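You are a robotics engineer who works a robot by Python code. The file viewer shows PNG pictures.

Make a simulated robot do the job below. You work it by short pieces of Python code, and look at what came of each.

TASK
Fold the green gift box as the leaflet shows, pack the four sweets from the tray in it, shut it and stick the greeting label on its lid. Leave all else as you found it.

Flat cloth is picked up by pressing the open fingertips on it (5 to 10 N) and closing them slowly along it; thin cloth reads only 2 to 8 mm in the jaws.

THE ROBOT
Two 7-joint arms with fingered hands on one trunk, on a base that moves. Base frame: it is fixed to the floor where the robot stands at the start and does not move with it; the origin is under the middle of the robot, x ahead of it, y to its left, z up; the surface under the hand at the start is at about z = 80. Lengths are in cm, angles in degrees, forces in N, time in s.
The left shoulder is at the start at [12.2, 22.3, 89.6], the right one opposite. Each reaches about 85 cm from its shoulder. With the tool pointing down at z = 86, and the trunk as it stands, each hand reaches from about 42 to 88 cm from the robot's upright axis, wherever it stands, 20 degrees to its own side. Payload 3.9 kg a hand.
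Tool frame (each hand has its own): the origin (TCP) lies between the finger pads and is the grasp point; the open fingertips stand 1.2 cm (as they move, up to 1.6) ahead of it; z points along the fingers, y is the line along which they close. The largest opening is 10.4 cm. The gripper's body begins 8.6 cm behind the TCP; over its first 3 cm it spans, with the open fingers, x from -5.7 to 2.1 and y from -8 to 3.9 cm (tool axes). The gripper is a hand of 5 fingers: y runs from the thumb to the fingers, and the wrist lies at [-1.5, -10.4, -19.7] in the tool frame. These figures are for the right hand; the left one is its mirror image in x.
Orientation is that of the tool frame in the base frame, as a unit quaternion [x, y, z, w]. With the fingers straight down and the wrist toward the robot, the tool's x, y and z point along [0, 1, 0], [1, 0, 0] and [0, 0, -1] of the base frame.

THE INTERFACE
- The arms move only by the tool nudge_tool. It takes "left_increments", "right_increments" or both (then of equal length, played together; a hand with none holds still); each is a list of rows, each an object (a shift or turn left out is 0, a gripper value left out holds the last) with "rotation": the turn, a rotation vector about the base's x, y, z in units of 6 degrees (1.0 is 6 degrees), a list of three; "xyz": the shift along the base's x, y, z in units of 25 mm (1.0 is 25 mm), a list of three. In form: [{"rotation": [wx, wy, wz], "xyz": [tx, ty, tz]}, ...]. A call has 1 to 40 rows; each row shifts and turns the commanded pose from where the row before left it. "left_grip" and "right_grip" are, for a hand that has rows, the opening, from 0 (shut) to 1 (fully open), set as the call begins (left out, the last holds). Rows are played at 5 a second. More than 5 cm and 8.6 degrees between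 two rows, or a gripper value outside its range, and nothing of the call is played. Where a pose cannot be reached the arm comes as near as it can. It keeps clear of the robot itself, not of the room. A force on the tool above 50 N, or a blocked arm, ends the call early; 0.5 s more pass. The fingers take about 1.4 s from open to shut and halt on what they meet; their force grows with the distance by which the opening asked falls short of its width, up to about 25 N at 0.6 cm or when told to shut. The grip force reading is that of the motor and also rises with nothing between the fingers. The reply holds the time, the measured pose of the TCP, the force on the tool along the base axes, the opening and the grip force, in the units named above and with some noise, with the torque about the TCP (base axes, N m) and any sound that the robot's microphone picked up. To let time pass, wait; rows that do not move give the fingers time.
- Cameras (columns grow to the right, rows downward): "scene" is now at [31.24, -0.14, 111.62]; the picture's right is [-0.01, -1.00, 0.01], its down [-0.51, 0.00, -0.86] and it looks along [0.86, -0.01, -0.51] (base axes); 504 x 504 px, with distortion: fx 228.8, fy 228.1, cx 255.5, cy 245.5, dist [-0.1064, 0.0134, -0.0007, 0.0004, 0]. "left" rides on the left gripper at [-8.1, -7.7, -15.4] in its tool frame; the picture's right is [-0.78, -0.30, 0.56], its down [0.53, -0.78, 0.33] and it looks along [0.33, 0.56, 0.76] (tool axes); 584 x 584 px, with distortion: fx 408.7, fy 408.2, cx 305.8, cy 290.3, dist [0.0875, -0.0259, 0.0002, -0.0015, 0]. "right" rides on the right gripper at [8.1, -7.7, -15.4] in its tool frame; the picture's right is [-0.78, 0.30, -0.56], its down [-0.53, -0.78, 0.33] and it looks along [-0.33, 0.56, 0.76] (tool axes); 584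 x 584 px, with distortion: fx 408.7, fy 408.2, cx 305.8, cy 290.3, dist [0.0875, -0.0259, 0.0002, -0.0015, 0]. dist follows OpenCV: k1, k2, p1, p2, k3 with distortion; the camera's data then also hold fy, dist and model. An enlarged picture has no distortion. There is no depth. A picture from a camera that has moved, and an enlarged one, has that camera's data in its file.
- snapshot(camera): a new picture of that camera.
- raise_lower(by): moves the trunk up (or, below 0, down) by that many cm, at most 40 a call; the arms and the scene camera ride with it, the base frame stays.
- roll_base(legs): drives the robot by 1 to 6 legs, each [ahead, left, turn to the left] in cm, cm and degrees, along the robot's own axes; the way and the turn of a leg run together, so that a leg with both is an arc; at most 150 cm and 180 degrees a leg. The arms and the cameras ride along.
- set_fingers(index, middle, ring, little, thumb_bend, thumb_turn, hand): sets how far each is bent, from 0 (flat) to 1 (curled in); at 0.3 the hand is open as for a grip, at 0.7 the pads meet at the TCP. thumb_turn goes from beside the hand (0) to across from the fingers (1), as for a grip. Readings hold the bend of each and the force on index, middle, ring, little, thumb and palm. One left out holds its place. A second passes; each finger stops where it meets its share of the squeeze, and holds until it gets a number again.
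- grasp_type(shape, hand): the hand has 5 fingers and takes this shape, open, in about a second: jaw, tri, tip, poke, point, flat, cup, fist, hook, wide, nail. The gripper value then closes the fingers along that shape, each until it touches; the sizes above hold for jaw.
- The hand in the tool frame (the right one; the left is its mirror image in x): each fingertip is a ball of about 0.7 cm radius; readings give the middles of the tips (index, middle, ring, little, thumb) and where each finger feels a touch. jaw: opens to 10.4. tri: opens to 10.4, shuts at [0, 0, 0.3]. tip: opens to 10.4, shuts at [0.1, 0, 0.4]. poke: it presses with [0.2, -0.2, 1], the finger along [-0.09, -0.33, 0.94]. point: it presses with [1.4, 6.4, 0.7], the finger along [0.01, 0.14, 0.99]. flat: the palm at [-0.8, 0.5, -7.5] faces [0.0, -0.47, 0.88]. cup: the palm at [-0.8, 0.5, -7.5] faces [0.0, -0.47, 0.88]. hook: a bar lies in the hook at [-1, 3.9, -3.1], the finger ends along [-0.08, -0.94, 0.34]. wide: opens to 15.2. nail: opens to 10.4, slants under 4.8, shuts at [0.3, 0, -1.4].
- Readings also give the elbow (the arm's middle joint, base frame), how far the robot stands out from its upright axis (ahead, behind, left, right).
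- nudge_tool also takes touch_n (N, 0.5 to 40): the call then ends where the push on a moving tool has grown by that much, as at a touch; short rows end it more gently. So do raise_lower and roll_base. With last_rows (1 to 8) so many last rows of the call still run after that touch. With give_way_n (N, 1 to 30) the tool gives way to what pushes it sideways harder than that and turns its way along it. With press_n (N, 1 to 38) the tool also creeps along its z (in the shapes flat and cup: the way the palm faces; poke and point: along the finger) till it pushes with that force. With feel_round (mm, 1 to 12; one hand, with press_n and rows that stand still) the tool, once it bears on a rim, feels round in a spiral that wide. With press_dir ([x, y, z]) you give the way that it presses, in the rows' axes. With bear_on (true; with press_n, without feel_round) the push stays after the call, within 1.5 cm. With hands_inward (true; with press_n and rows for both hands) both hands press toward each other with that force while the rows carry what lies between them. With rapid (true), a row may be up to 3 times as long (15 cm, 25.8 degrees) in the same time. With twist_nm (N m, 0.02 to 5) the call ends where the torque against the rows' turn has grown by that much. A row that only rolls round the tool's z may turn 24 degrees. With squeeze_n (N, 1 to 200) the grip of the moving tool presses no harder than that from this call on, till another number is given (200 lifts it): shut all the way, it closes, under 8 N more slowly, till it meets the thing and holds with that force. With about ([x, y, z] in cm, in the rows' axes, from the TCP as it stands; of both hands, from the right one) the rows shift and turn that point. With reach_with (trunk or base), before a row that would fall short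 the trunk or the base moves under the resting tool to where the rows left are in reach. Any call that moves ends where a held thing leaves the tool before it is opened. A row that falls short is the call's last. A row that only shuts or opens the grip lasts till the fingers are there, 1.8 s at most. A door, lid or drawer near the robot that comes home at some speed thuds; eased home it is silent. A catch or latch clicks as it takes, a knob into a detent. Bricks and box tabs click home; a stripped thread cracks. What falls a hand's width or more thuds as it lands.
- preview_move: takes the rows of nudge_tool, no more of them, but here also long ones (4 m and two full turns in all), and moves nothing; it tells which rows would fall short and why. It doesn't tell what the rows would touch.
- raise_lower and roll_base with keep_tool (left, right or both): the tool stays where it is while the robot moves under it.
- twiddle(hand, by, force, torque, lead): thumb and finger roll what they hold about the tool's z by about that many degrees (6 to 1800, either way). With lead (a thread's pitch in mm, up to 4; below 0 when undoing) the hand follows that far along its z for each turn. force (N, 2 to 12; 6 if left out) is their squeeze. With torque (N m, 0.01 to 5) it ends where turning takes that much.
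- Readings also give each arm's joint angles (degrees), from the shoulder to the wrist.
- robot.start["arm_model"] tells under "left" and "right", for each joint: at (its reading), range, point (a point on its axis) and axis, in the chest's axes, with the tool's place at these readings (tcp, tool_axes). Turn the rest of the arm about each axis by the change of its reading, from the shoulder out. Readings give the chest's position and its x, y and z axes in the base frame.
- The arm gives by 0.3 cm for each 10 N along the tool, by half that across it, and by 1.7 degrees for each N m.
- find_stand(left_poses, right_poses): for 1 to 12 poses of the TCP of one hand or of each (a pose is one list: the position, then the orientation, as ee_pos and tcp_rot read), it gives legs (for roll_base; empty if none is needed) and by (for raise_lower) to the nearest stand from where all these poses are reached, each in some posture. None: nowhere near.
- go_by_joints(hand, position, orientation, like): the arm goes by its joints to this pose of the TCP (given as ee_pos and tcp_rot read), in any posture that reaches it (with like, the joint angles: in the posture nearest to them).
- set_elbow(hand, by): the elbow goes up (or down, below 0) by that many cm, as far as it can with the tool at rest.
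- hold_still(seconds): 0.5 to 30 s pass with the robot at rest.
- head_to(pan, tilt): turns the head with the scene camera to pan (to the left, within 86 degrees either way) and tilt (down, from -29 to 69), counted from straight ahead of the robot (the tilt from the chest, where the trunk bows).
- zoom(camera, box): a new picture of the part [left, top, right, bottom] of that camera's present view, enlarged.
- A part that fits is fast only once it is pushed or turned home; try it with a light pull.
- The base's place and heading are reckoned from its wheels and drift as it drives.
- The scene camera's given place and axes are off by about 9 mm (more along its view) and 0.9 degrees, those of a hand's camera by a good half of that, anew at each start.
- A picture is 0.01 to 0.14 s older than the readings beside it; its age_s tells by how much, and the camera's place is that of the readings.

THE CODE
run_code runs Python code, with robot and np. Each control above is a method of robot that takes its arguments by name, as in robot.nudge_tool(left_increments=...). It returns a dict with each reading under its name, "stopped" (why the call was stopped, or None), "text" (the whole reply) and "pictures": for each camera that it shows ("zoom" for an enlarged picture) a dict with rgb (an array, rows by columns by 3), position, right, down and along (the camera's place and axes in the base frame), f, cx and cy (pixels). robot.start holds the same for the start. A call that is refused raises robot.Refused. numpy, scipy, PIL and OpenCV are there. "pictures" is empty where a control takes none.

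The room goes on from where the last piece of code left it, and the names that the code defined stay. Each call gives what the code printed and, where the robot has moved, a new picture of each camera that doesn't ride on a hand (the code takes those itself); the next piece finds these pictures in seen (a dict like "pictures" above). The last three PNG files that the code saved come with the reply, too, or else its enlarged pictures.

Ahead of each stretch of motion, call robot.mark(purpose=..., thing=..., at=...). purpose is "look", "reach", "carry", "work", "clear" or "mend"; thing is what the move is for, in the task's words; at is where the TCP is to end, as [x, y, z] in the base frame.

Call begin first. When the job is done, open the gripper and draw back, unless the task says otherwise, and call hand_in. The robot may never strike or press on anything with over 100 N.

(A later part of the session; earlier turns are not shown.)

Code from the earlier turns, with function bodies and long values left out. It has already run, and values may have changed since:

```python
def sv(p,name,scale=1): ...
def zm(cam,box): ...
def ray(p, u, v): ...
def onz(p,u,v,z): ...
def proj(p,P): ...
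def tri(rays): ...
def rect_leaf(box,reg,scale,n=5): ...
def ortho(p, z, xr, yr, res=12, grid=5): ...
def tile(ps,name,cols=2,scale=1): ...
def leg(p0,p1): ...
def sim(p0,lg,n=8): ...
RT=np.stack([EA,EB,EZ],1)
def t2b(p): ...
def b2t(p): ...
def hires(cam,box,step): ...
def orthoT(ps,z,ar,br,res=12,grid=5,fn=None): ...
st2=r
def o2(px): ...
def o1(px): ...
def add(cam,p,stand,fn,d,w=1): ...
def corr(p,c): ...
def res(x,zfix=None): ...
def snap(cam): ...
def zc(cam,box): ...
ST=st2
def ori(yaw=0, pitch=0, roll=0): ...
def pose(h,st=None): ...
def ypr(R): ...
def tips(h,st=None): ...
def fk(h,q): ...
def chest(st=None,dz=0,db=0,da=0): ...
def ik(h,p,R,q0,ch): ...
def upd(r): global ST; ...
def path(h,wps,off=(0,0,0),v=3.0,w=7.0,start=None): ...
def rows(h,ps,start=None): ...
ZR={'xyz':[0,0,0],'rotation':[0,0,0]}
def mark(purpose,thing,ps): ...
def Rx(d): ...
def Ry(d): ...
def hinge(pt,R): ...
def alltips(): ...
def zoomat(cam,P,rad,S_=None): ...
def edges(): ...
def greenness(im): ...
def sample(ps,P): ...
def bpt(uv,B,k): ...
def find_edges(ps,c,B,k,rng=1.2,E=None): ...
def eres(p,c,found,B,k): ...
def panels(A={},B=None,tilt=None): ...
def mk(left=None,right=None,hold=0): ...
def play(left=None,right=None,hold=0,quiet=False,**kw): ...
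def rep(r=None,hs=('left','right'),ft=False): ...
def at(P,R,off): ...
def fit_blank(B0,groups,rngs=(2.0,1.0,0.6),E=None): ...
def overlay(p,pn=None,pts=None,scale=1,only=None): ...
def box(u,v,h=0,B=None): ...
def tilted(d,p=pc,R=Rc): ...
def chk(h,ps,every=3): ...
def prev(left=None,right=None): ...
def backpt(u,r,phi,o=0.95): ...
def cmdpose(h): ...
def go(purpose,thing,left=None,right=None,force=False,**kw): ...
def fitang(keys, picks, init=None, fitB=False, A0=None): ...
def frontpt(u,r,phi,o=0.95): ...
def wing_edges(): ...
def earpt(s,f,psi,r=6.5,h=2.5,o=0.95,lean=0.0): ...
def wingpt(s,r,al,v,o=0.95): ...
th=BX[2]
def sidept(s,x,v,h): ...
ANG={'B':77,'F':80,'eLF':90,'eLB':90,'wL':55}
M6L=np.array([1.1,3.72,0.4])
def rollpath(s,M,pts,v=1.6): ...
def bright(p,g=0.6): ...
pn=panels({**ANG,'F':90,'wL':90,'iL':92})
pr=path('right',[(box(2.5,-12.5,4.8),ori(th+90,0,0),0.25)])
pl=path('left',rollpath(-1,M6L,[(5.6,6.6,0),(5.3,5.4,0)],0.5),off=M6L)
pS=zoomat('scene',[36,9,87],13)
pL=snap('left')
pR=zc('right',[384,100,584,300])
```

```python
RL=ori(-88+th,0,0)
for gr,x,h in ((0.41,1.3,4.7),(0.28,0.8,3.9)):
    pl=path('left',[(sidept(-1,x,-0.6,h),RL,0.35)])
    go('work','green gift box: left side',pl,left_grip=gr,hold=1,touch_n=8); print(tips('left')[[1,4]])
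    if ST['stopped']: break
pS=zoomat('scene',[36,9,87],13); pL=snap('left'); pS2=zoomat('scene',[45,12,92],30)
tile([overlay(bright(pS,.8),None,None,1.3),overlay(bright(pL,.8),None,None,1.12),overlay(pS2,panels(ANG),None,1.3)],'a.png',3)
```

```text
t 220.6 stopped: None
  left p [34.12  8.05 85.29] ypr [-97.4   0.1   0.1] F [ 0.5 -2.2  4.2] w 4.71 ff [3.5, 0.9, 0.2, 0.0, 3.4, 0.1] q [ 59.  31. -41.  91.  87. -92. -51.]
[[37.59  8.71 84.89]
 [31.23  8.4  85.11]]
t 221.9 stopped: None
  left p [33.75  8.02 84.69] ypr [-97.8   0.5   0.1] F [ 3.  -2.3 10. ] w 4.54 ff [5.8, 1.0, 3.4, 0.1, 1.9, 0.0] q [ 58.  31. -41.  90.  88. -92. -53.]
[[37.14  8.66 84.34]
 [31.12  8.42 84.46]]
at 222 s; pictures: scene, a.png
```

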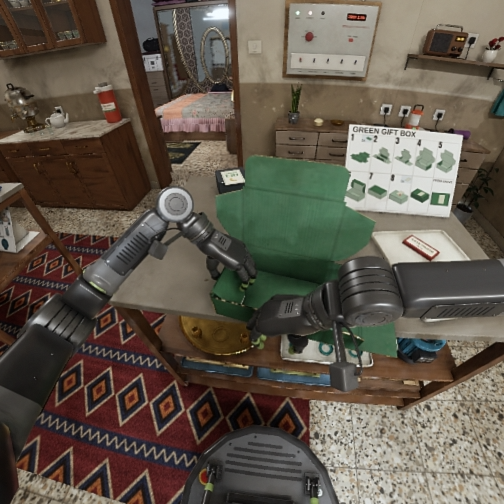

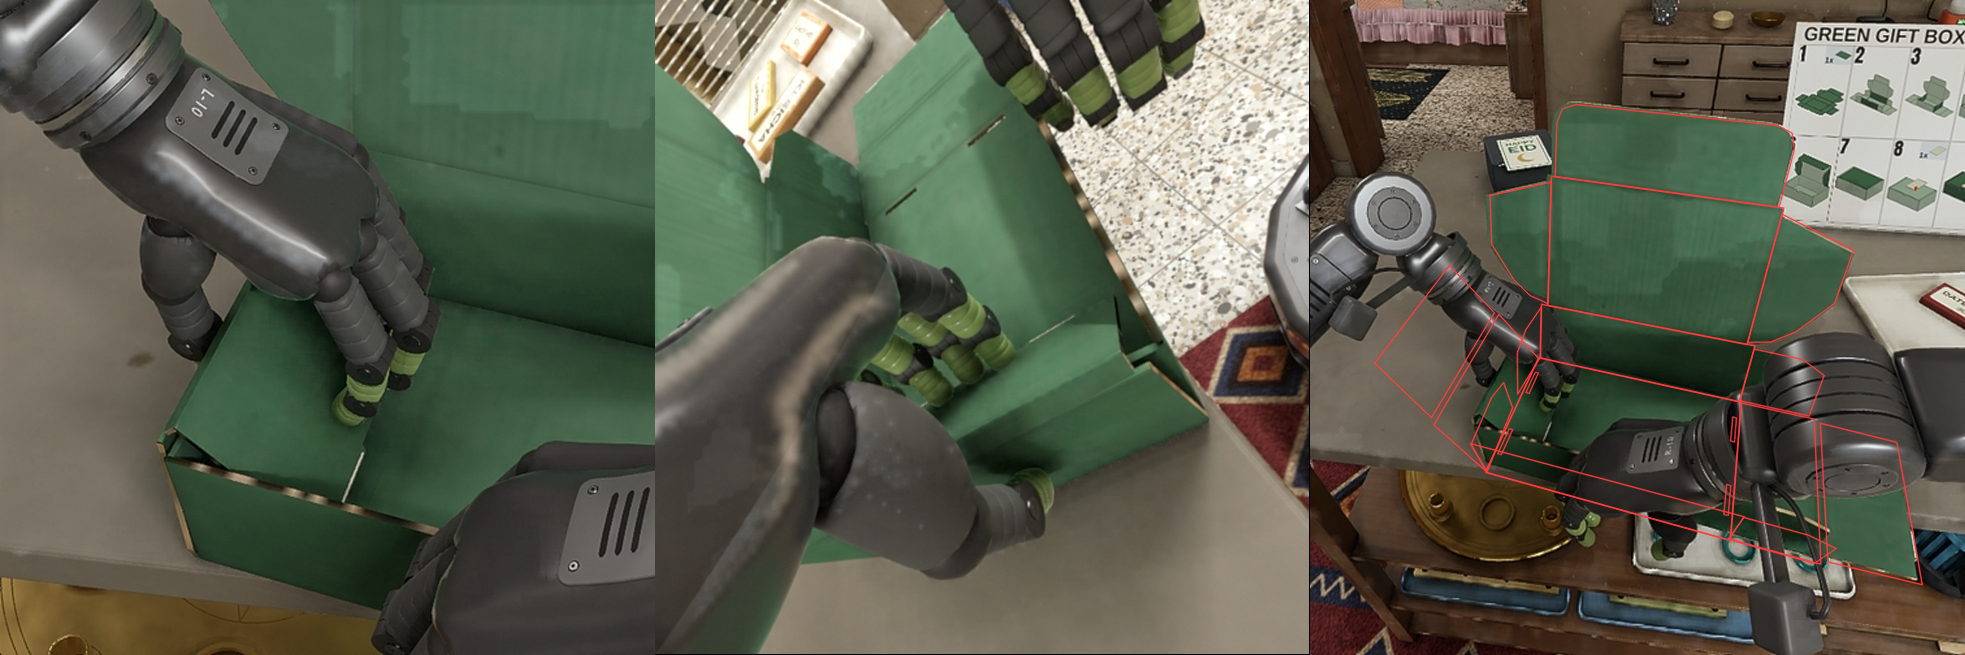

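```python
pl=path('left',[(sidept(-1,1.5,-0.6,5.3),RL,0.4)])
Rt=ori(th+15,10,0)
pr=path('right',[(box(3,-15.5,9),None,2.2),(box(6,-10,22),ori(th+55,5,0),3.8),(box(6,3,33),ori(th+25,10,0),3.8),(box(5,14.3,33.5),Rt,3.2),(box(5,14.0,27.5),Rt,1.8)])
chk('right',pr,4)
go('mend','green gift box: back wall',pl,pr,hold=1); rep(ft=True)
pS=zoomat('scene',[45,12,95],28); pR=snap('right'); pL=snap('left')
tile([overlay(pS,panels(ANG),alltips(),1.3),overlay(bright(pR,.8),None,None,1.12),overlay(bright(pL,.8),None,None,1.12)],'a.png',3)
```

```text
0 [ 96.  38. -97. 129.  77. -49.  16.] 0.0 elb [ 86.  -8. 109.] wr [ 56.  -7. 106.]
   4 [104.  41. -89. 135.  79. -56.  32.] 0.0 elb [ 88. -10. 113.] wr [ 57. -10. 113.]
   8 [115.  44. -83. 134.  83. -67.  52.] 0.0 elb [ 89. -12. 118.] wr [ 59. -11. 121.]
   12 [124.  37. -84. 114.  81. -77.  61.] 0.0 elb [ 86. -12. 122.] wr [ 57.  -6. 129.]
   16 [124.  28. -89.  90.  76. -78.  58.] 0.0 elb [ 81.  -9. 123.] wr [ 55.   4. 131.]
   20 [119.  27. -92.  89.  71. -75.  61.] 0.0 elb [ 81.  -8. 121.] wr [ 55.   6. 127.]
   21 [118.  28. -92.  91.  70. -74.  62.] 0.0 elb [ 81.  -8. 120.] wr [ 55.   6. 125.]
t 227.1 stopped: None
  left p [34.04  8.25 85.44] ypr [-97.7  -0.2  -0.1] F [-0.3  0.6  1. ] w 3.25 ff [8.2, 4.7, 1.6, 0.0, 14.6, 0.0] q [ 60.  30. -41.  91.  87. -93. -50.]
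  right p [ 52.09  19.67 107.7 ] ypr [ 5.7 10.   0. ] F [-0.8  0.4 -0.5] w 4.66 ff [0.1, 0.0, 0.0, 0.0, 0.0, 0.0] q [120.  28. -94.  93.  70. -73.  64.]
t 227.1 stopped: None
  left p [34.04  8.25 85.44] ypr [-97.7  -0.2  -0.1] F [-0.3  0.6  1. ] w 3.25 ff [8.2, 4.7, 1.6, 0.0, 14.6, 0.0] q [ 60.  30. -41.  91.  87. -93. -50.]
   tips [[36.36, 7.23, 85.06], [36.84, 8.98, 85.06], [36.73, 10.76, 85.38], [36.76, 12.04, 86.64], [31.87, 8.51, 85.1]] [0.57, 0.55, 0.58, 0.6, 0.58, 1.0]
  right p [ 52.09  19.67 107.7 ] ypr [ 5.7 10.   0. ] F [-0.8  0.4 -0.5] w 4.66 ff [0.1, 0.0, 0.0, 0.0, 0.0, 0.0] q [120.  28. -94.  93.  70. -73.  64.]
   tips [[51.18, 22.56, 107.86], [52.9, 22.77, 107.9], [54.48, 22.98, 108.2], [56.1, 23.17, 109.52], [52.39, 16.71, 106.85]] [0.52, 0.52, 0.52, 0.52, 0.51, 1.0]
at 227 s; pictures: scene, a.png
```

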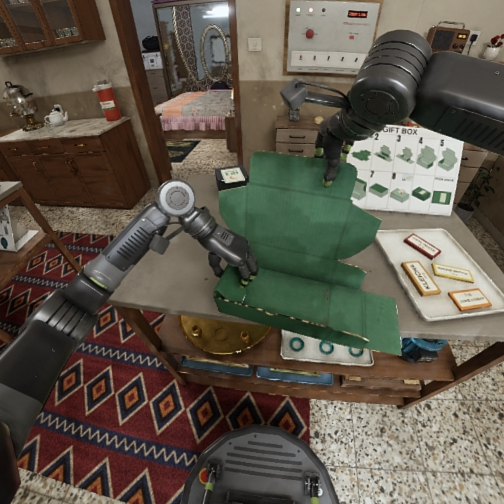

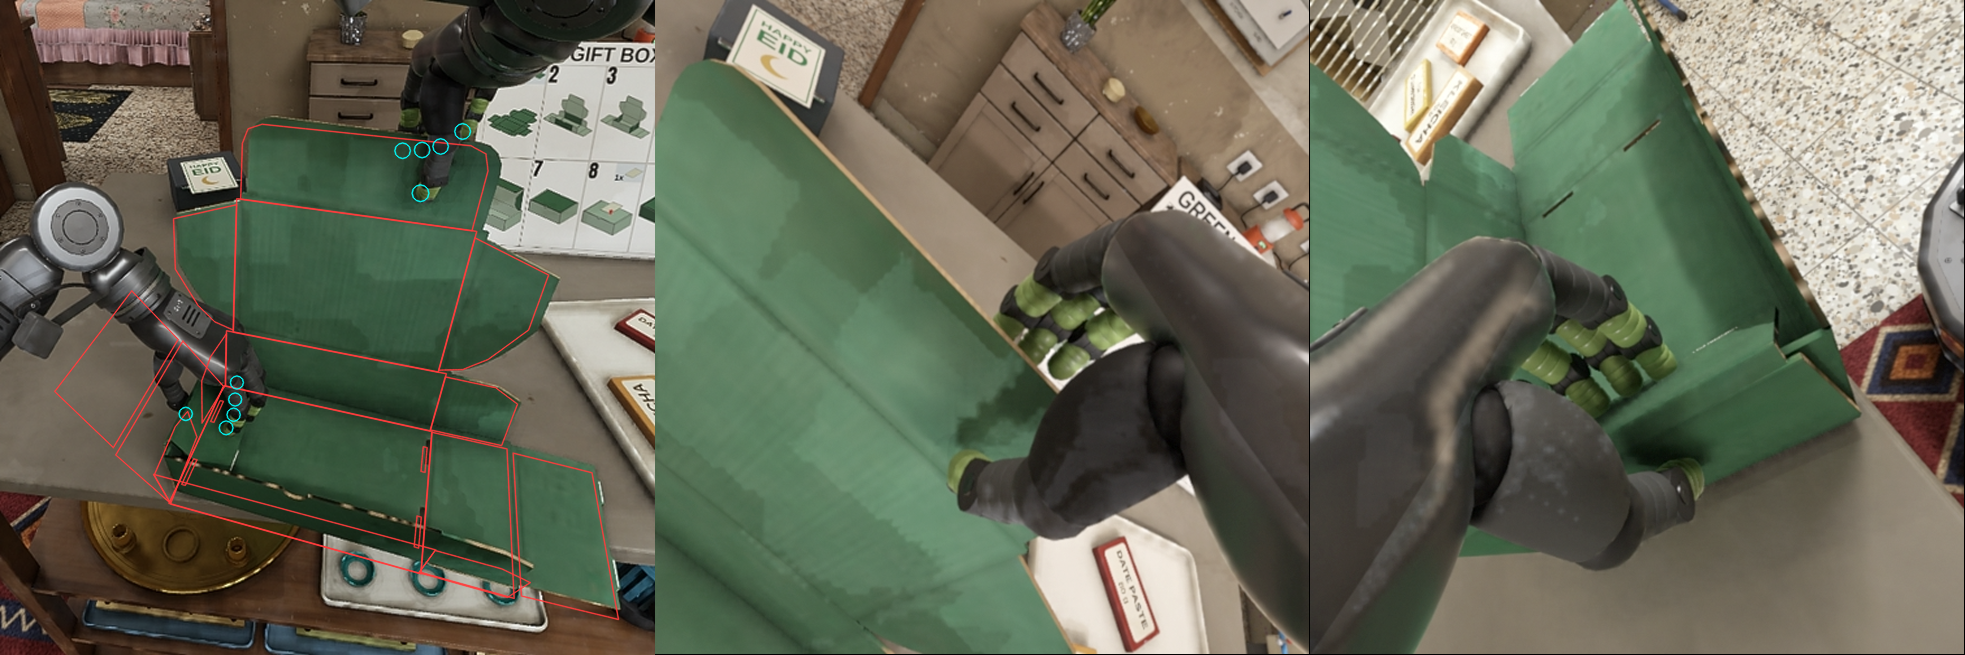

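```python
pl=path('left',[(sidept(-1,1.55,-0.6,5.0),RL,0.4)])
go('mend','green gift box: back wall',pl,left_grip=0.45,hold=2)
pr=path('right',[(box(5,11.5,27.8),Rt,1.4),(box(5,5.9,28),Rt,1.0)])
go('mend','green gift box: back wall',right=pr,hold=2); rep(hs=['left'])
pS=zoomat('scene',[45,12,92],28); pR=snap('right'); pL=snap('left')
tile([overlay(pS,panels({**ANG,'B':90,'F':88,'wL':90,'iL':150}),alltips(),1.3),overlay(bright(pR,.8),None,None,1.12),overlay(bright(pL,.8),None,None,1.12)],'a.png',3)
```

```text
t 228.2 stopped: None
  left p [34.22  8.1  85.28] ypr [-97.7  -0.2  -0. ] F [-0.2 -0.4  0.6] w 4.99 ff [0.1, 1.0, 0.0, 0.0, 0.0, 0.0] q [ 59.  30. -41.  92.  87. -93. -50.]
t 231.4 stopped: None
  right p [ 50.73  11.89 108.39] ypr [ 5. 10. -0.] F [-0.7 -0.2 -0.1] w 4.65 ff [0.1, 0.0, 0.0, 0.0, 0.0, 0.1] q [122.  30. -92. 108.  71. -81.  76.]
t 231.4 stopped: None
  left p [34.21  8.11 85.28] ypr [-97.7  -0.2  -0. ] F [ 0.8 -0.1 -0.1] w 4.68 ff [0.1, 0.8, 0.0, 0.0, 0.2, 0.0] q [ 59.  30. -42.  91.  87. -92. -51.]
at 231 s; pictures: scene, a.png
```

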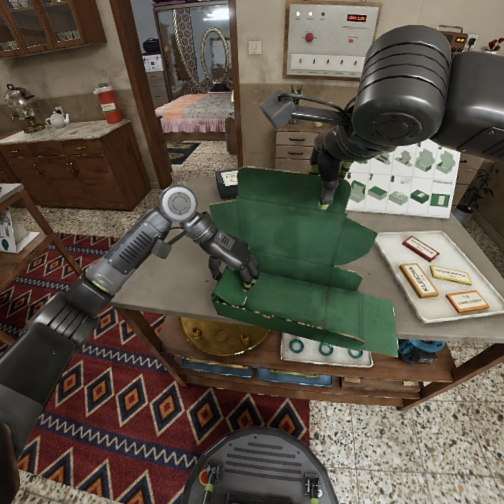

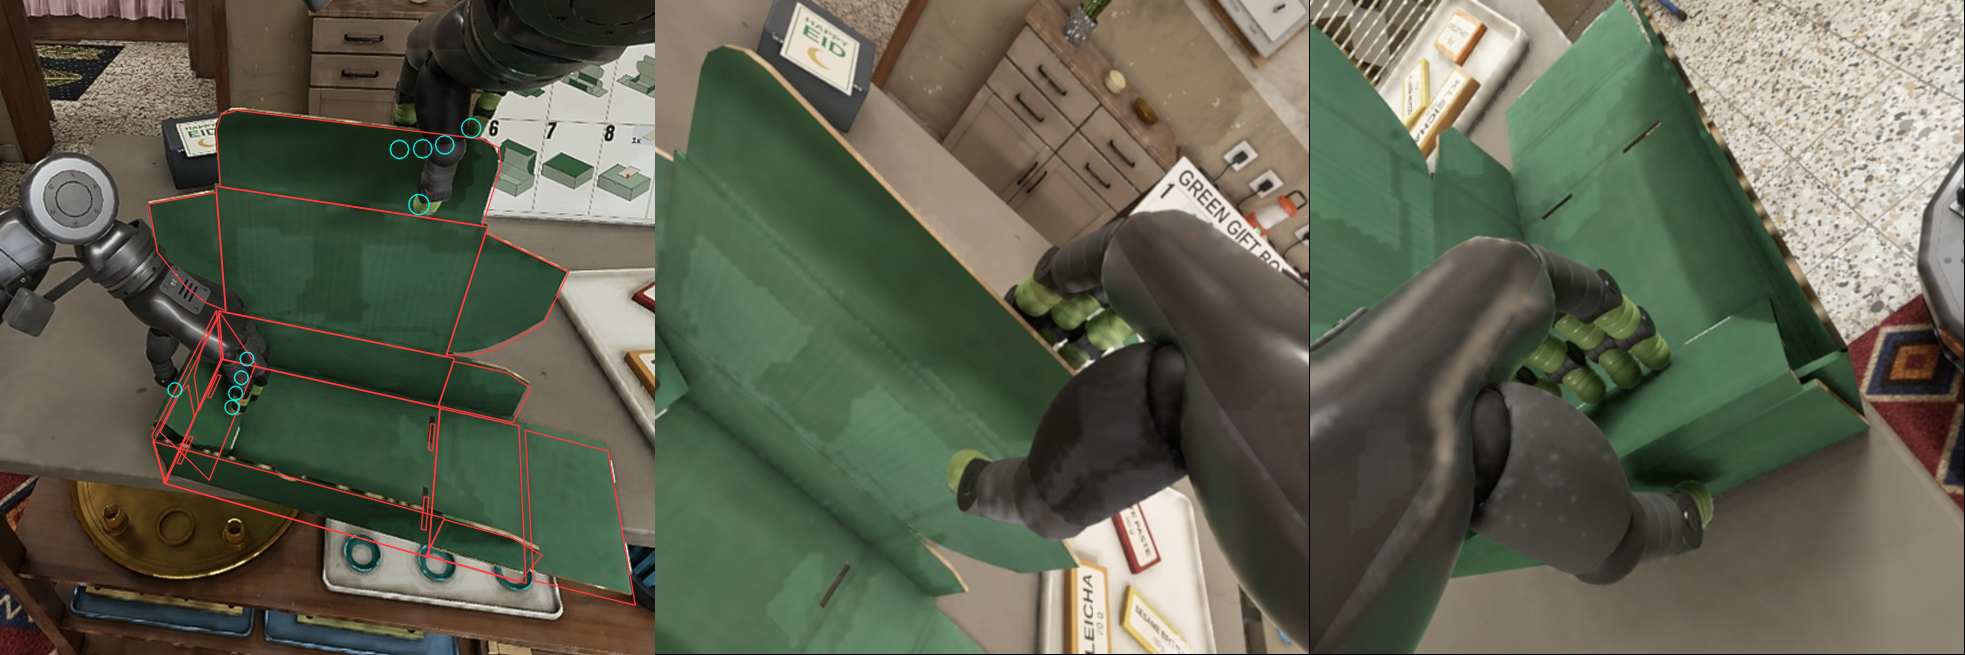

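```python
pl=path('left',[(sidept(-1,0.85,-0.4,4.0),RL,0.3)])
go('work','green gift box: left side',pl,left_grip=0.27,hold=3,squeeze_n=14); print(tips('left')[[1,4]])
pS=zoomat('scene',[36,9,87],13); pL=snap('left')
tile([overlay(bright(pS,.8),None,None,1.4),overlay(bright(pL,.8),None,None,1.2)],'a.png',2)
```

```text
t 233.6 stopped: None
  left p [33.54  8.28 84.57] ypr [-97.6  -0.2   0.1] F [ 1.4 -0.   3.4] w 2.86 ff [3.6, 2.0, 1.3, 0.1, 4.9, 0.0] q [ 58.  31. -41.  90.  87. -92. -53.]
[[35.86  9.08 84.15]
 [31.47  8.59 84.33]]
at 234 s; pictures: scene, a.png
```

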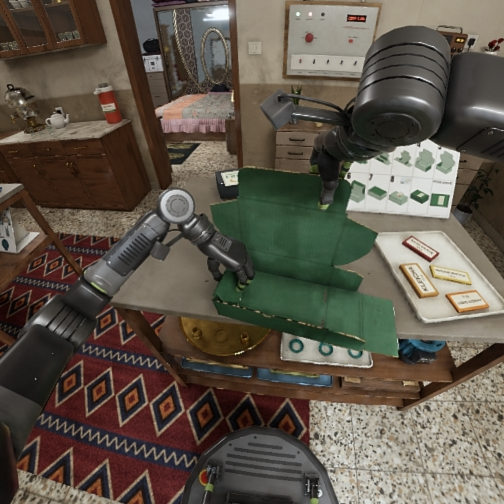

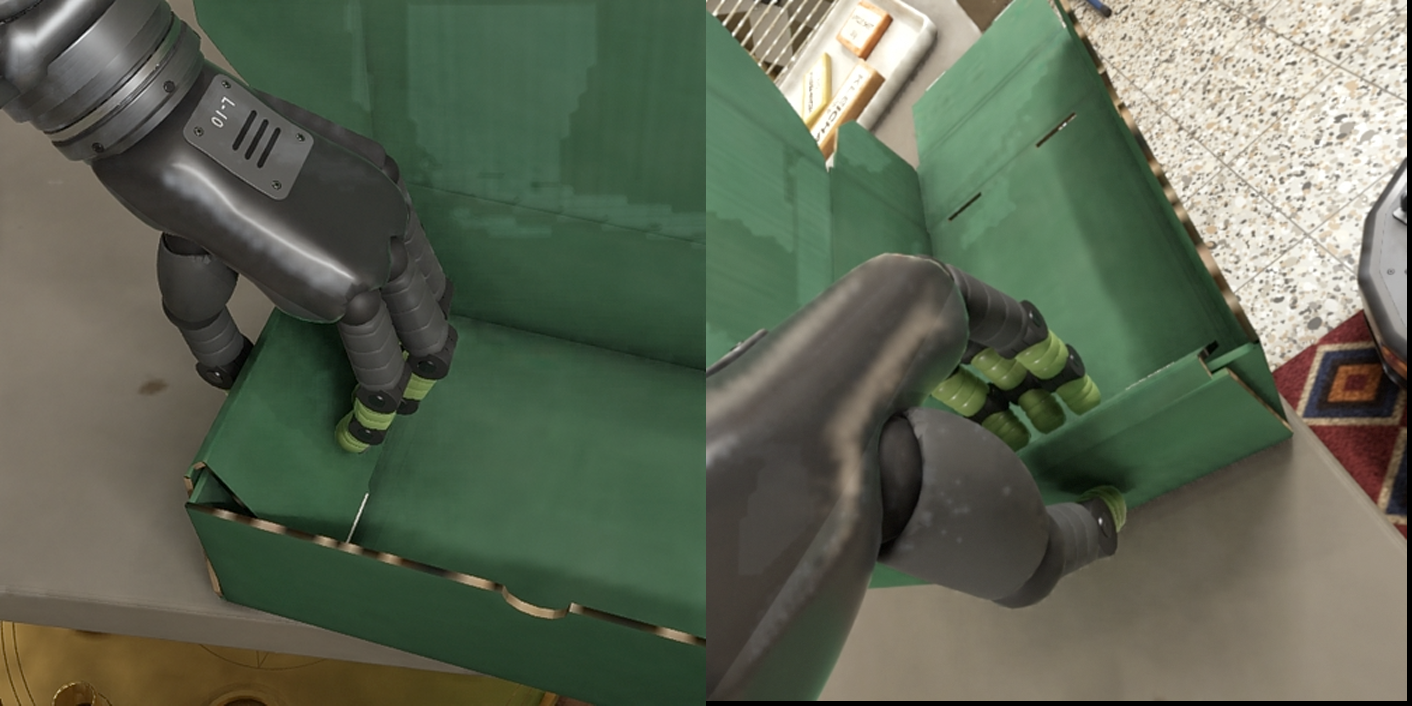

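```python
pl=path('left',[(sidept(-1,0.5,-0.4,3.5),RL,0.25)])
go('work','green gift box: left side',pl,left_grip=0.0,hold=4,squeeze_n=16); print(tips('left')[[1,4]]); print([k for k in ST if k not in st2])
pS=zoomat('scene',[36,9,87],13); pL=snap('left')
tile([overlay(bright(pS,.8),None,None,1.4),overlay(bright(pL,.8),None,None,1.2)],'a.png',2)
```

```text
t 235.3 stopped: None
  left p [33.36  8.43 84.28] ypr [-97.6   0.1  -0.1] F [ 1.1 -0.5 10.4] w 2.72 ff [8.0, 4.0, 3.1, 0.0, 13.7, 0.1] q [ 58.  31. -41.  90.  87. -92. -54.]
[[35.58  9.12 83.96]
 [31.45  8.68 84.05]]
['left_mean force', 'left_touch', 'right_mean force', "left joints allow a turn about the tool's z of"]
at 235 s; pictures: scene, a.png
```

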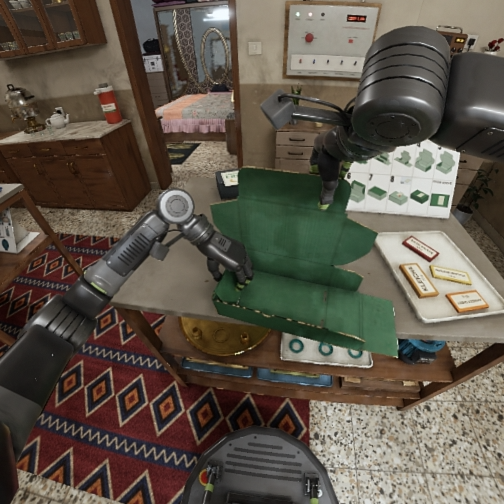

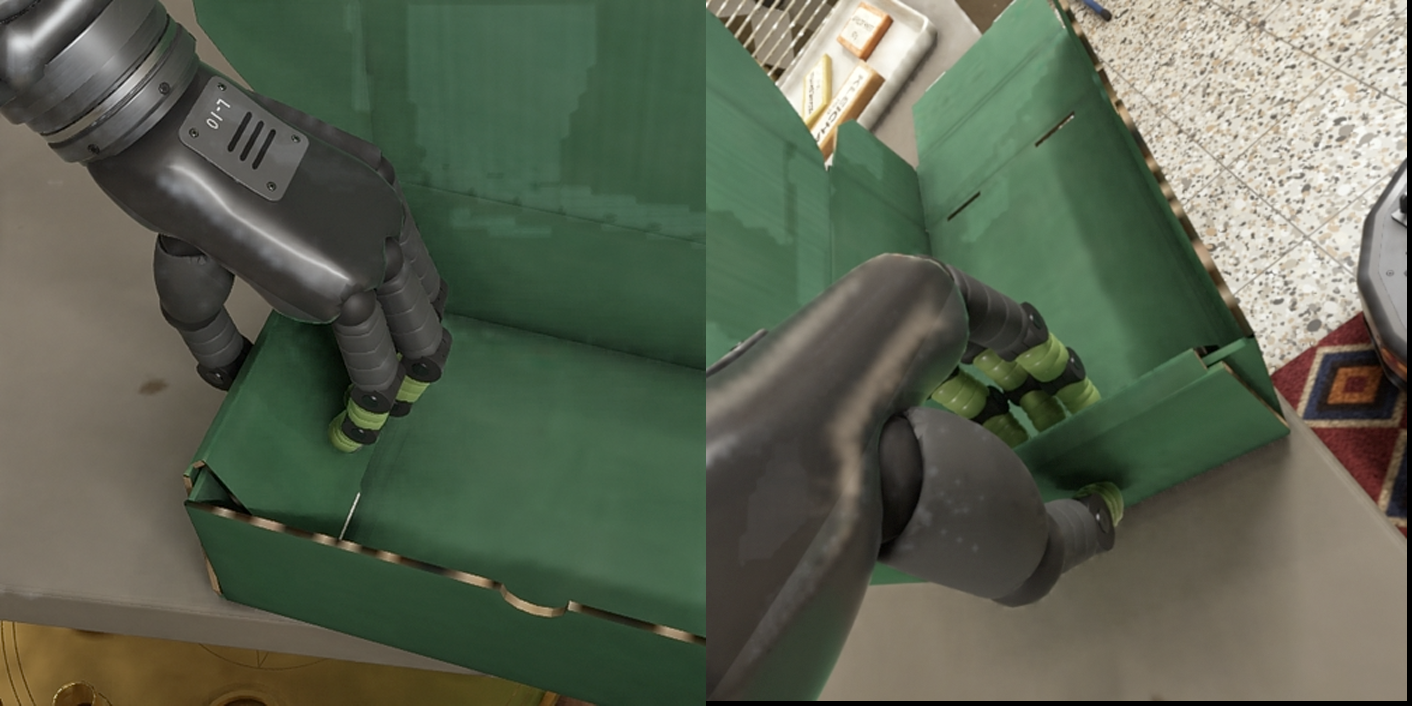

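```python
pl=path('left',[(sidept(-1,0.85,-0.4,4.0),RL,0.3)])
pr=path('right',[(box(5,3.8,28),Rt,0.8)])
go('mend','green gift box: back wall',pl,pr,left_grip=0.29,hold=1)
upd(robot.hold_still(seconds=14)); rep()
pS=zoomat('scene',[45,12,92],28); pL=snap('left')
tile([overlay(pS,panels({**ANG,'B':90,'F':88,'wL':90,'iL':155}),alltips(),1.4),overlay(bright(pL,.8),None,None,1.2)],'a.png',2)
```

```text
t 236.6 stopped: None
  left p [33.52  8.32 84.46] ypr [-97.6  -0.   -0.3] F [1.2 0.2 2.4] w 3.01 ff [1.0, 0.7, 1.0, 0.1, 1.2, 0.0] q [ 58.  31. -41.  90.  87. -92. -53.]
  right p [ 50.48   9.61 108.33] ypr [ 5.5 10.1 -0.2] F [-0.   0.1  0.3] w 4.72 ff [0.6, 0.0, 0.0, 0.2, 0.1, 0.0] q [123.  31. -91. 112.  71. -82.  78.]
t 250.6 stopped: None
  left p [33.53  8.24 84.31] ypr [-97.6  -0.2  -0.4] F [-0.5  0.1  0.4] w 2.85 ff [0.0, 0.9, 0.2, 0.0, 0.3, 0.0] q [ 58.  31. -41.  90.  87. -92. -53.]
  right p [ 50.46   9.65 108.33] ypr [ 5.5 10.1 -0.2] F [-0.6  0.6  1. ] w 4.64 ff [0.3, 0.0, 0.0, 0.0, 0.0, 0.0] q [123.  31. -91. 112.  71. -82.  78.]
at 251 s; pictures: scene, a.png
```

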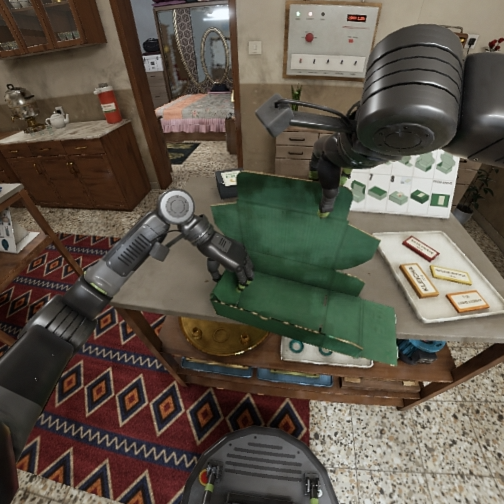

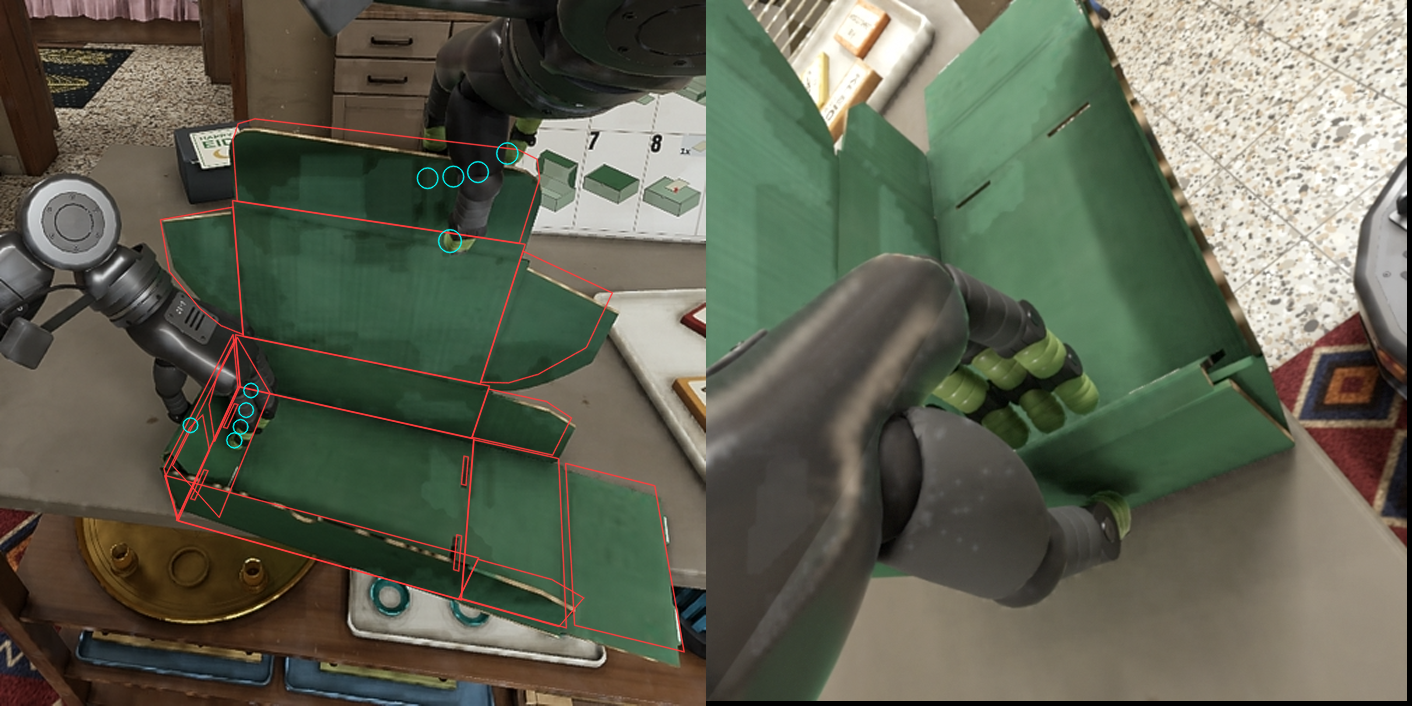

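```python
HS=hires('scene',[310,280,410,375],100)
BX=fit_blank([44.8,6.4,-12],[('scene',HS)],(1.2,0.8,0.5),[e for e in wing_edges() if e[0][0]>0]); th=BX[2]
Rp=ori(th+90,0,0); p,R=pose('right')
pr=path('right',[(p+[0.3,2.0,1.0],None,1.2),(p+[0.3,1.5,6.0],None,2.2),(box(4,-5,32),ori(th+35,6,0),3.8),(box(2,-16,16),ori(th+80,0,0),3.8),(box(-1.5,-16.5,5.2),Rp,3),(box(-1.5,-14.6,4.8),Rp,0.9)])
go('mend','green gift box: front wall',right=pr,hold=1)
pS=zoomat('scene',[45,12,92],28); pL=snap('left')
tile([overlay(pS,panels({**ANG,'B':87,'F':88,'wL':90,'iL':155}),alltips(),1.4),overlay(bright(pL,.8),None,None,1.2)],'a.png',2)
```

```text
fit [ 44.87   7.25 -12.88] [18] 0.04
t 256.4 stopped: None
  right p [40.26 -6.66 85.2 ] ypr [76.8 -0.2  0.3] F [-0.   0.4 -1.5] w 4.64 ff [0.0, 0.1, 0.0, 0.0, 0.0, 0.0] q [ 96.  27. -99. 124.  68. -48.  28.]
at 256 s; pictures: scene, a.png
```

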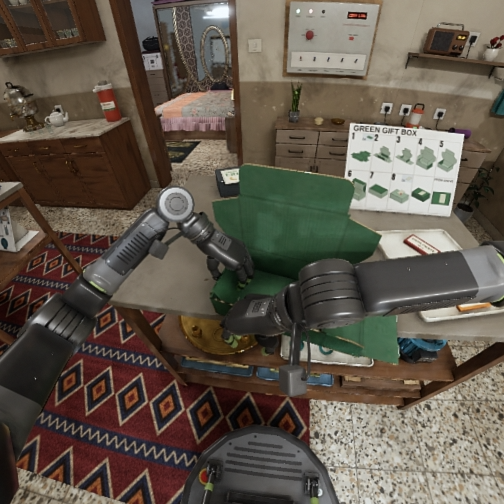

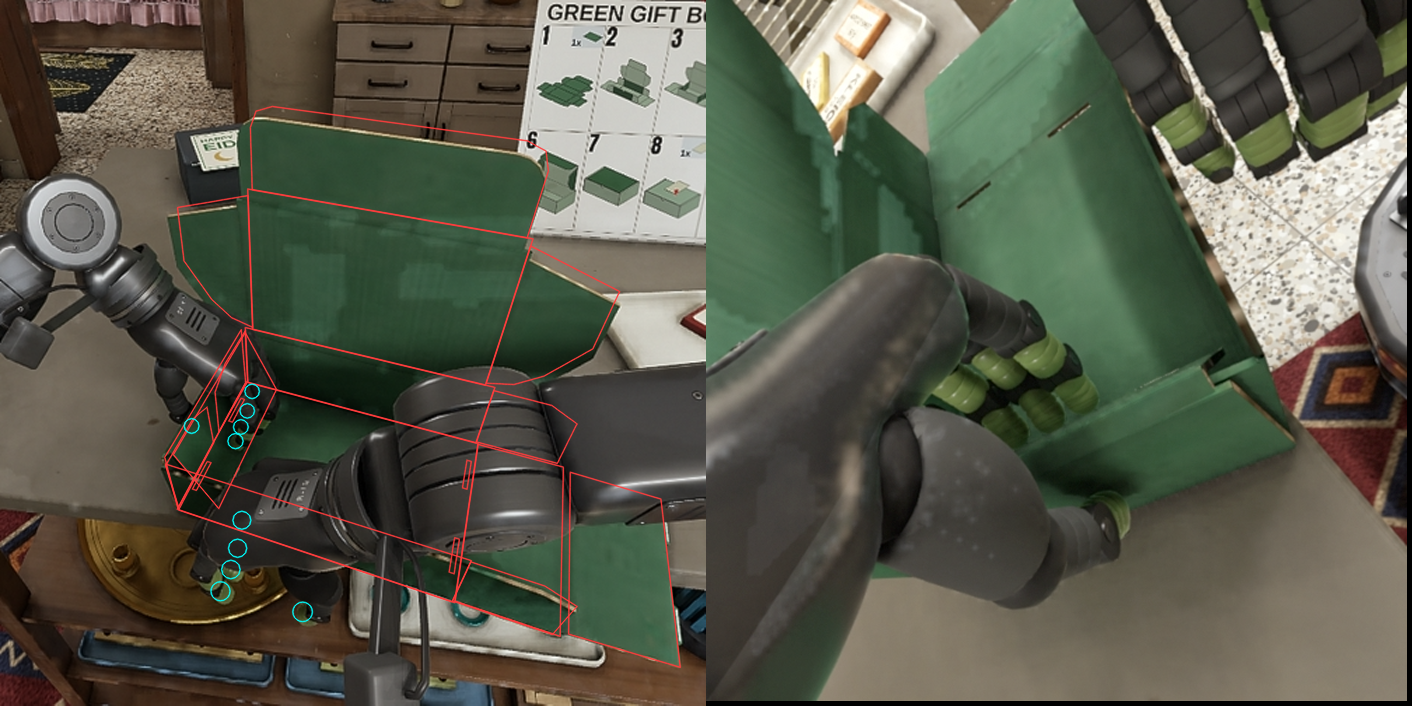

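```python
pr=path('right',[(box(-1.5,-13.0,4.8),Rp,0.35)])
go('mend','green gift box: front wall',right=pr,hold=1)
pL0=zc('left',[330,150,584,404])
RL=ori(-88+th,0,0)
pl=path('left',[(sidept(-1,0.55,-0.9,3.6),RL,0.2)])
go('work','green gift box: left side',pl,left_grip=0.0,hold=4,squeeze_n=14); print(tips('left')[[1,4]],ST['right_finger forces'])
pS=zoomat('scene',[36,9,87],13); pL=snap('left')
tile([overlay(bright(pL0,.8),None,None,1.12),overlay(bright(pS,.8),None,None,1.3),overlay(bright(pL,.8),None,None,1.12)],'a.png',3)
```

```text
t 257.9 stopped: None
  right p [40.53 -5.19 85.1 ] ypr [76.8  0.2  0. ] F [ 0.4 -0.9  0. ] w 4.64 ff [0.0, 0.1, 0.1, 1.0, 0.0, 0.0] q [ 96.  28. -99. 122.  70. -47.  24.]
t 259.9 stopped: None
  left p [33.16  9.04 83.77] ypr [-101.2    0.     0. ] F [ 1.6 -0.7  2.3] w 1.34 ff [6.1, 2.2, 0.5, 0.8, 9.0, 0.1] q [ 59.  30. -42.  87.  88. -94. -58.]
[[34.57  9.91 83.41]
 [32.28  9.14 83.63]] [0.0, 0.0, 0.0, 0.1, 0.1, 0.0]
at 260 s; pictures: scene, a.png
```

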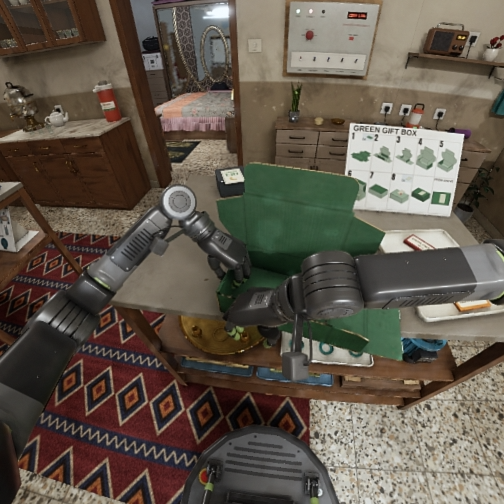

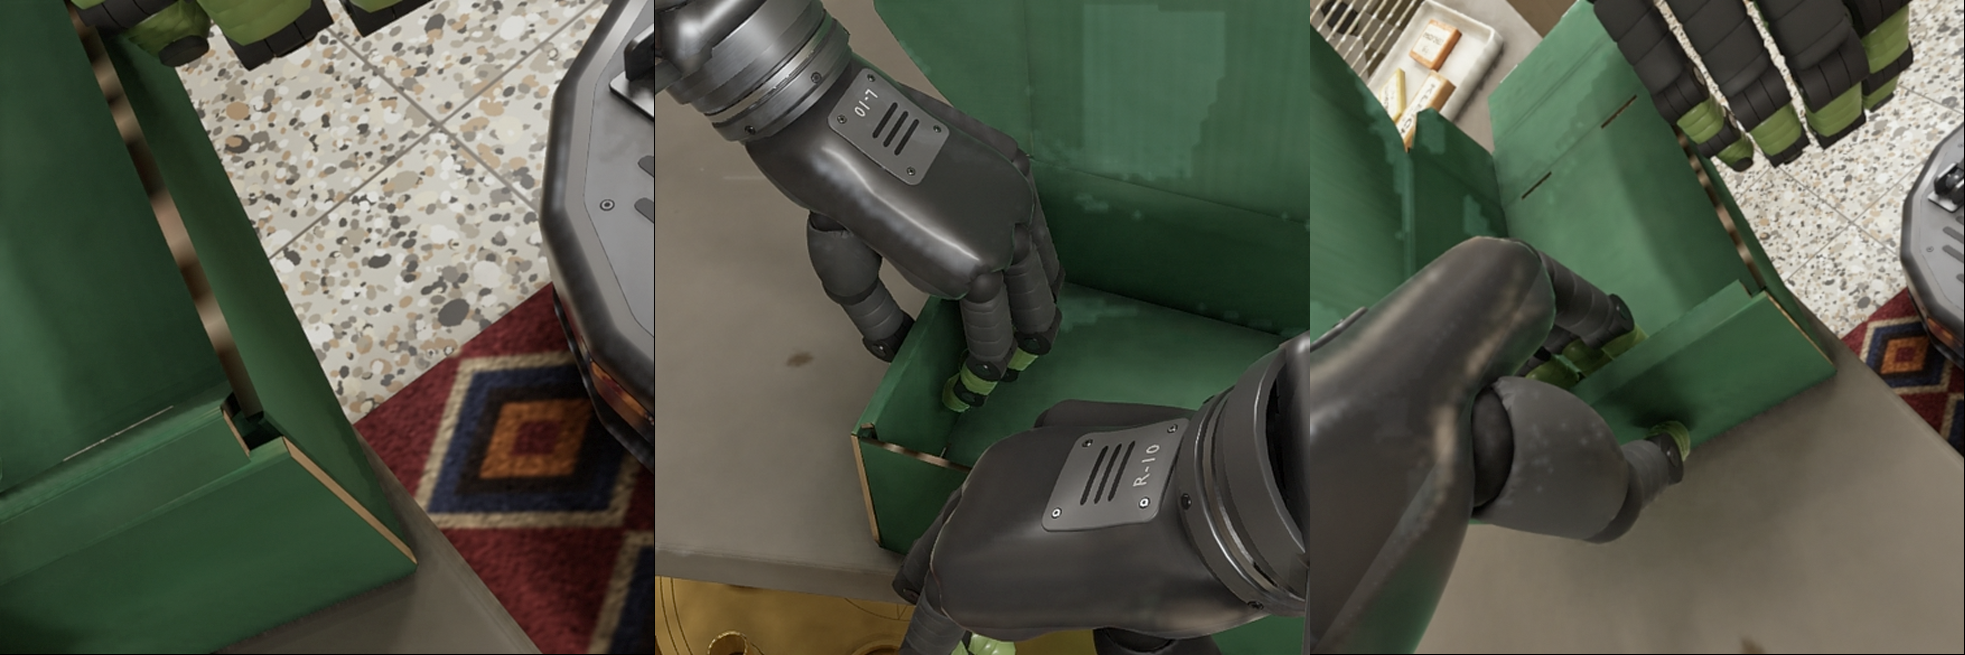

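```python
mark('work','green gift box: left side',pose('left')[0])
upd(robot.nudge_tool(left_increments=[ZR]*6,left_grip=0.0,squeeze_n=24)); rep(hs=['left'],ft=True); print(ST['text'][-700:])
pS=zoomat('scene',[35,7,84],9); pL=snap('left')
tile([overlay(bright(pS,.7),None,None,1.4),overlay(bright(pL,.8),None,None,1.2)],'a.png',2)
```

```text
t 261.3 stopped: None
  left p [33.17  9.03 83.8 ] ypr [-101.2    0.     0. ] F [ 0.2 -1.   1.2] w 0.98 ff [11.8, 4.9, 2.6, 0.7, 19.8, 0.1] q [ 59.  30. -42.  87.  88. -94. -58.]
   tips [[34.04, 8.41, 83.46], [34.47, 9.7, 83.56], [34.76, 11.56, 83.77], [35.1, 12.92, 85.0], [32.4, 9.15, 83.75]] [0.69, 0.68, 0.67, 0.69, 0.67, 1.0]
force: 0.1
right_shape: jaw
right_bend: [0.51, 0.52, 0.52, 0.52, 0.51, 1.0]
right_finger forces: [0.0, 0.1, 0.1, 0.0, 0.0, 0.0]
right_fingertips: [[0.56, 3.1, 0.55], [-1.11, 2.99, 0.32], [-2.7, 3.1, 0.04], [-4.28, 3.38, -1.24], [0.0, -3.08, 0.32]]
right_joint angles: [95.6, 27.6, -99.3, 121.7, 70.6, -47.3, 24.5]
right_elbow: [113.64, -52.56, 108.28]
left joints allow a turn about the tool's z of: [130.0, -120.0]
trunk travel left (down, up): [-21.3, 17.8]
robot x, y, heading: [70.02, -76.74, 75.4]
stands out: [56.1, 42.2, 45.5, 42.1]
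chest position: [69.73, -78.55, 109.89]
chest axes: [[0.2506, 0.9632, -0.0971], [-0.9678, 0.2518, -0.0004], [0.024, 0.0941, 0.9953]]
head pan, tilt: [6.0, 38.0]
at 261 s; pictures: scene, a.png
```

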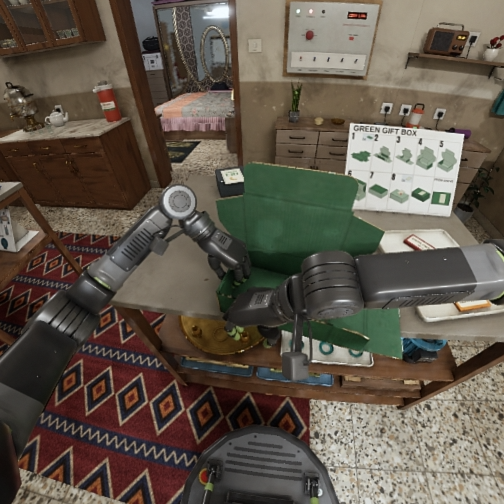

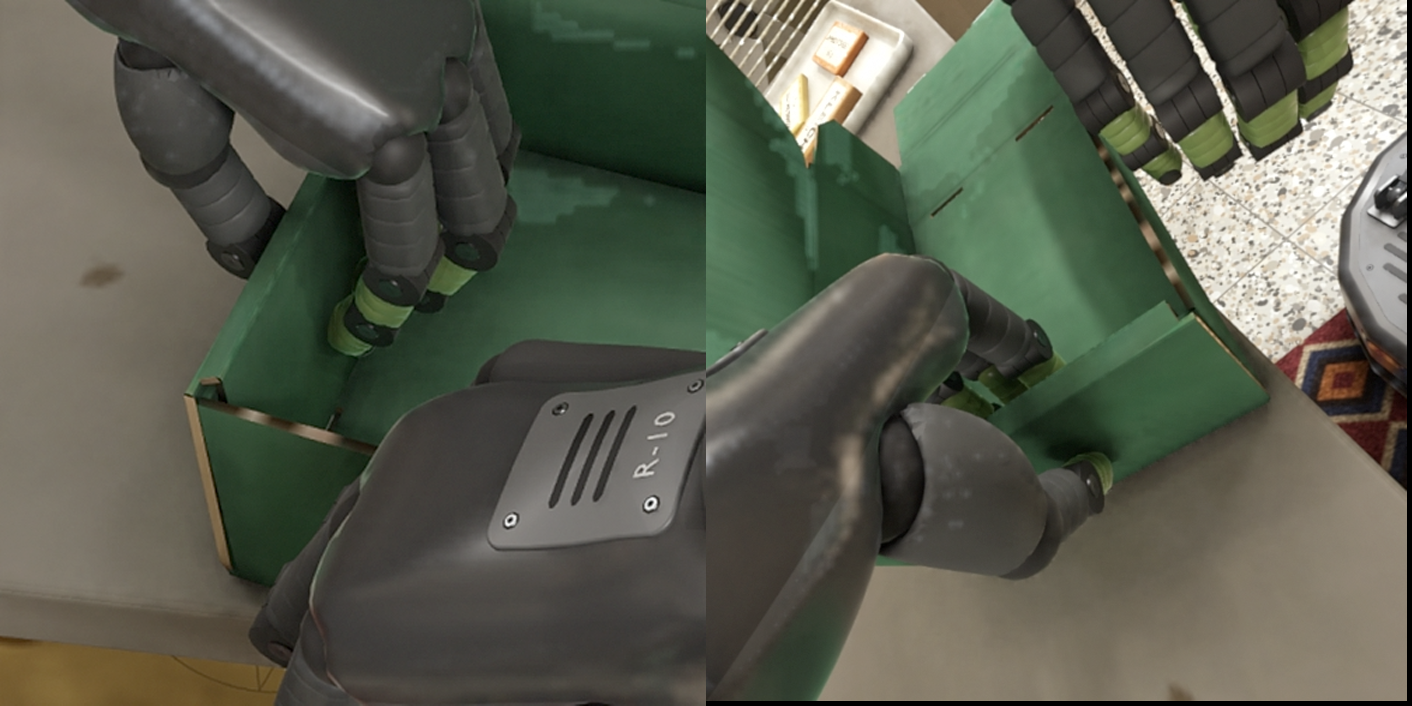

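```python
p,R=pose('right')
pr=path('right',[(p+[0,-2,1],None,1.3),(box(3,-15,11),None,2.8),(box(15,-7,13),ori(th+85,0,0),3.2)])
go('reach','green gift box: right ears',right=pr,hold=1)
pS=zoomat('scene',[35,8,82],7); pR=zoomat('right',sidept(-1,1,-1,2),9)
tile([overlay(bright(pS,.6),None,None,1.5),overlay(bright(pR,.6),None,None,1.3)],'a.png',2)
```

```text
t 264.5 stopped: None
  right p [57.94 -2.89 93.2 ] ypr [72.7  0.  -0.2] F [ 0.3  1.3 -0.6] w 4.64 ff [0.0, 0.1, 0.0, 0.0, 0.1, 0.1] q [104.  61. -92. 129. 100. -55.  -6.]
at 265 s; pictures: scene, a.png
```

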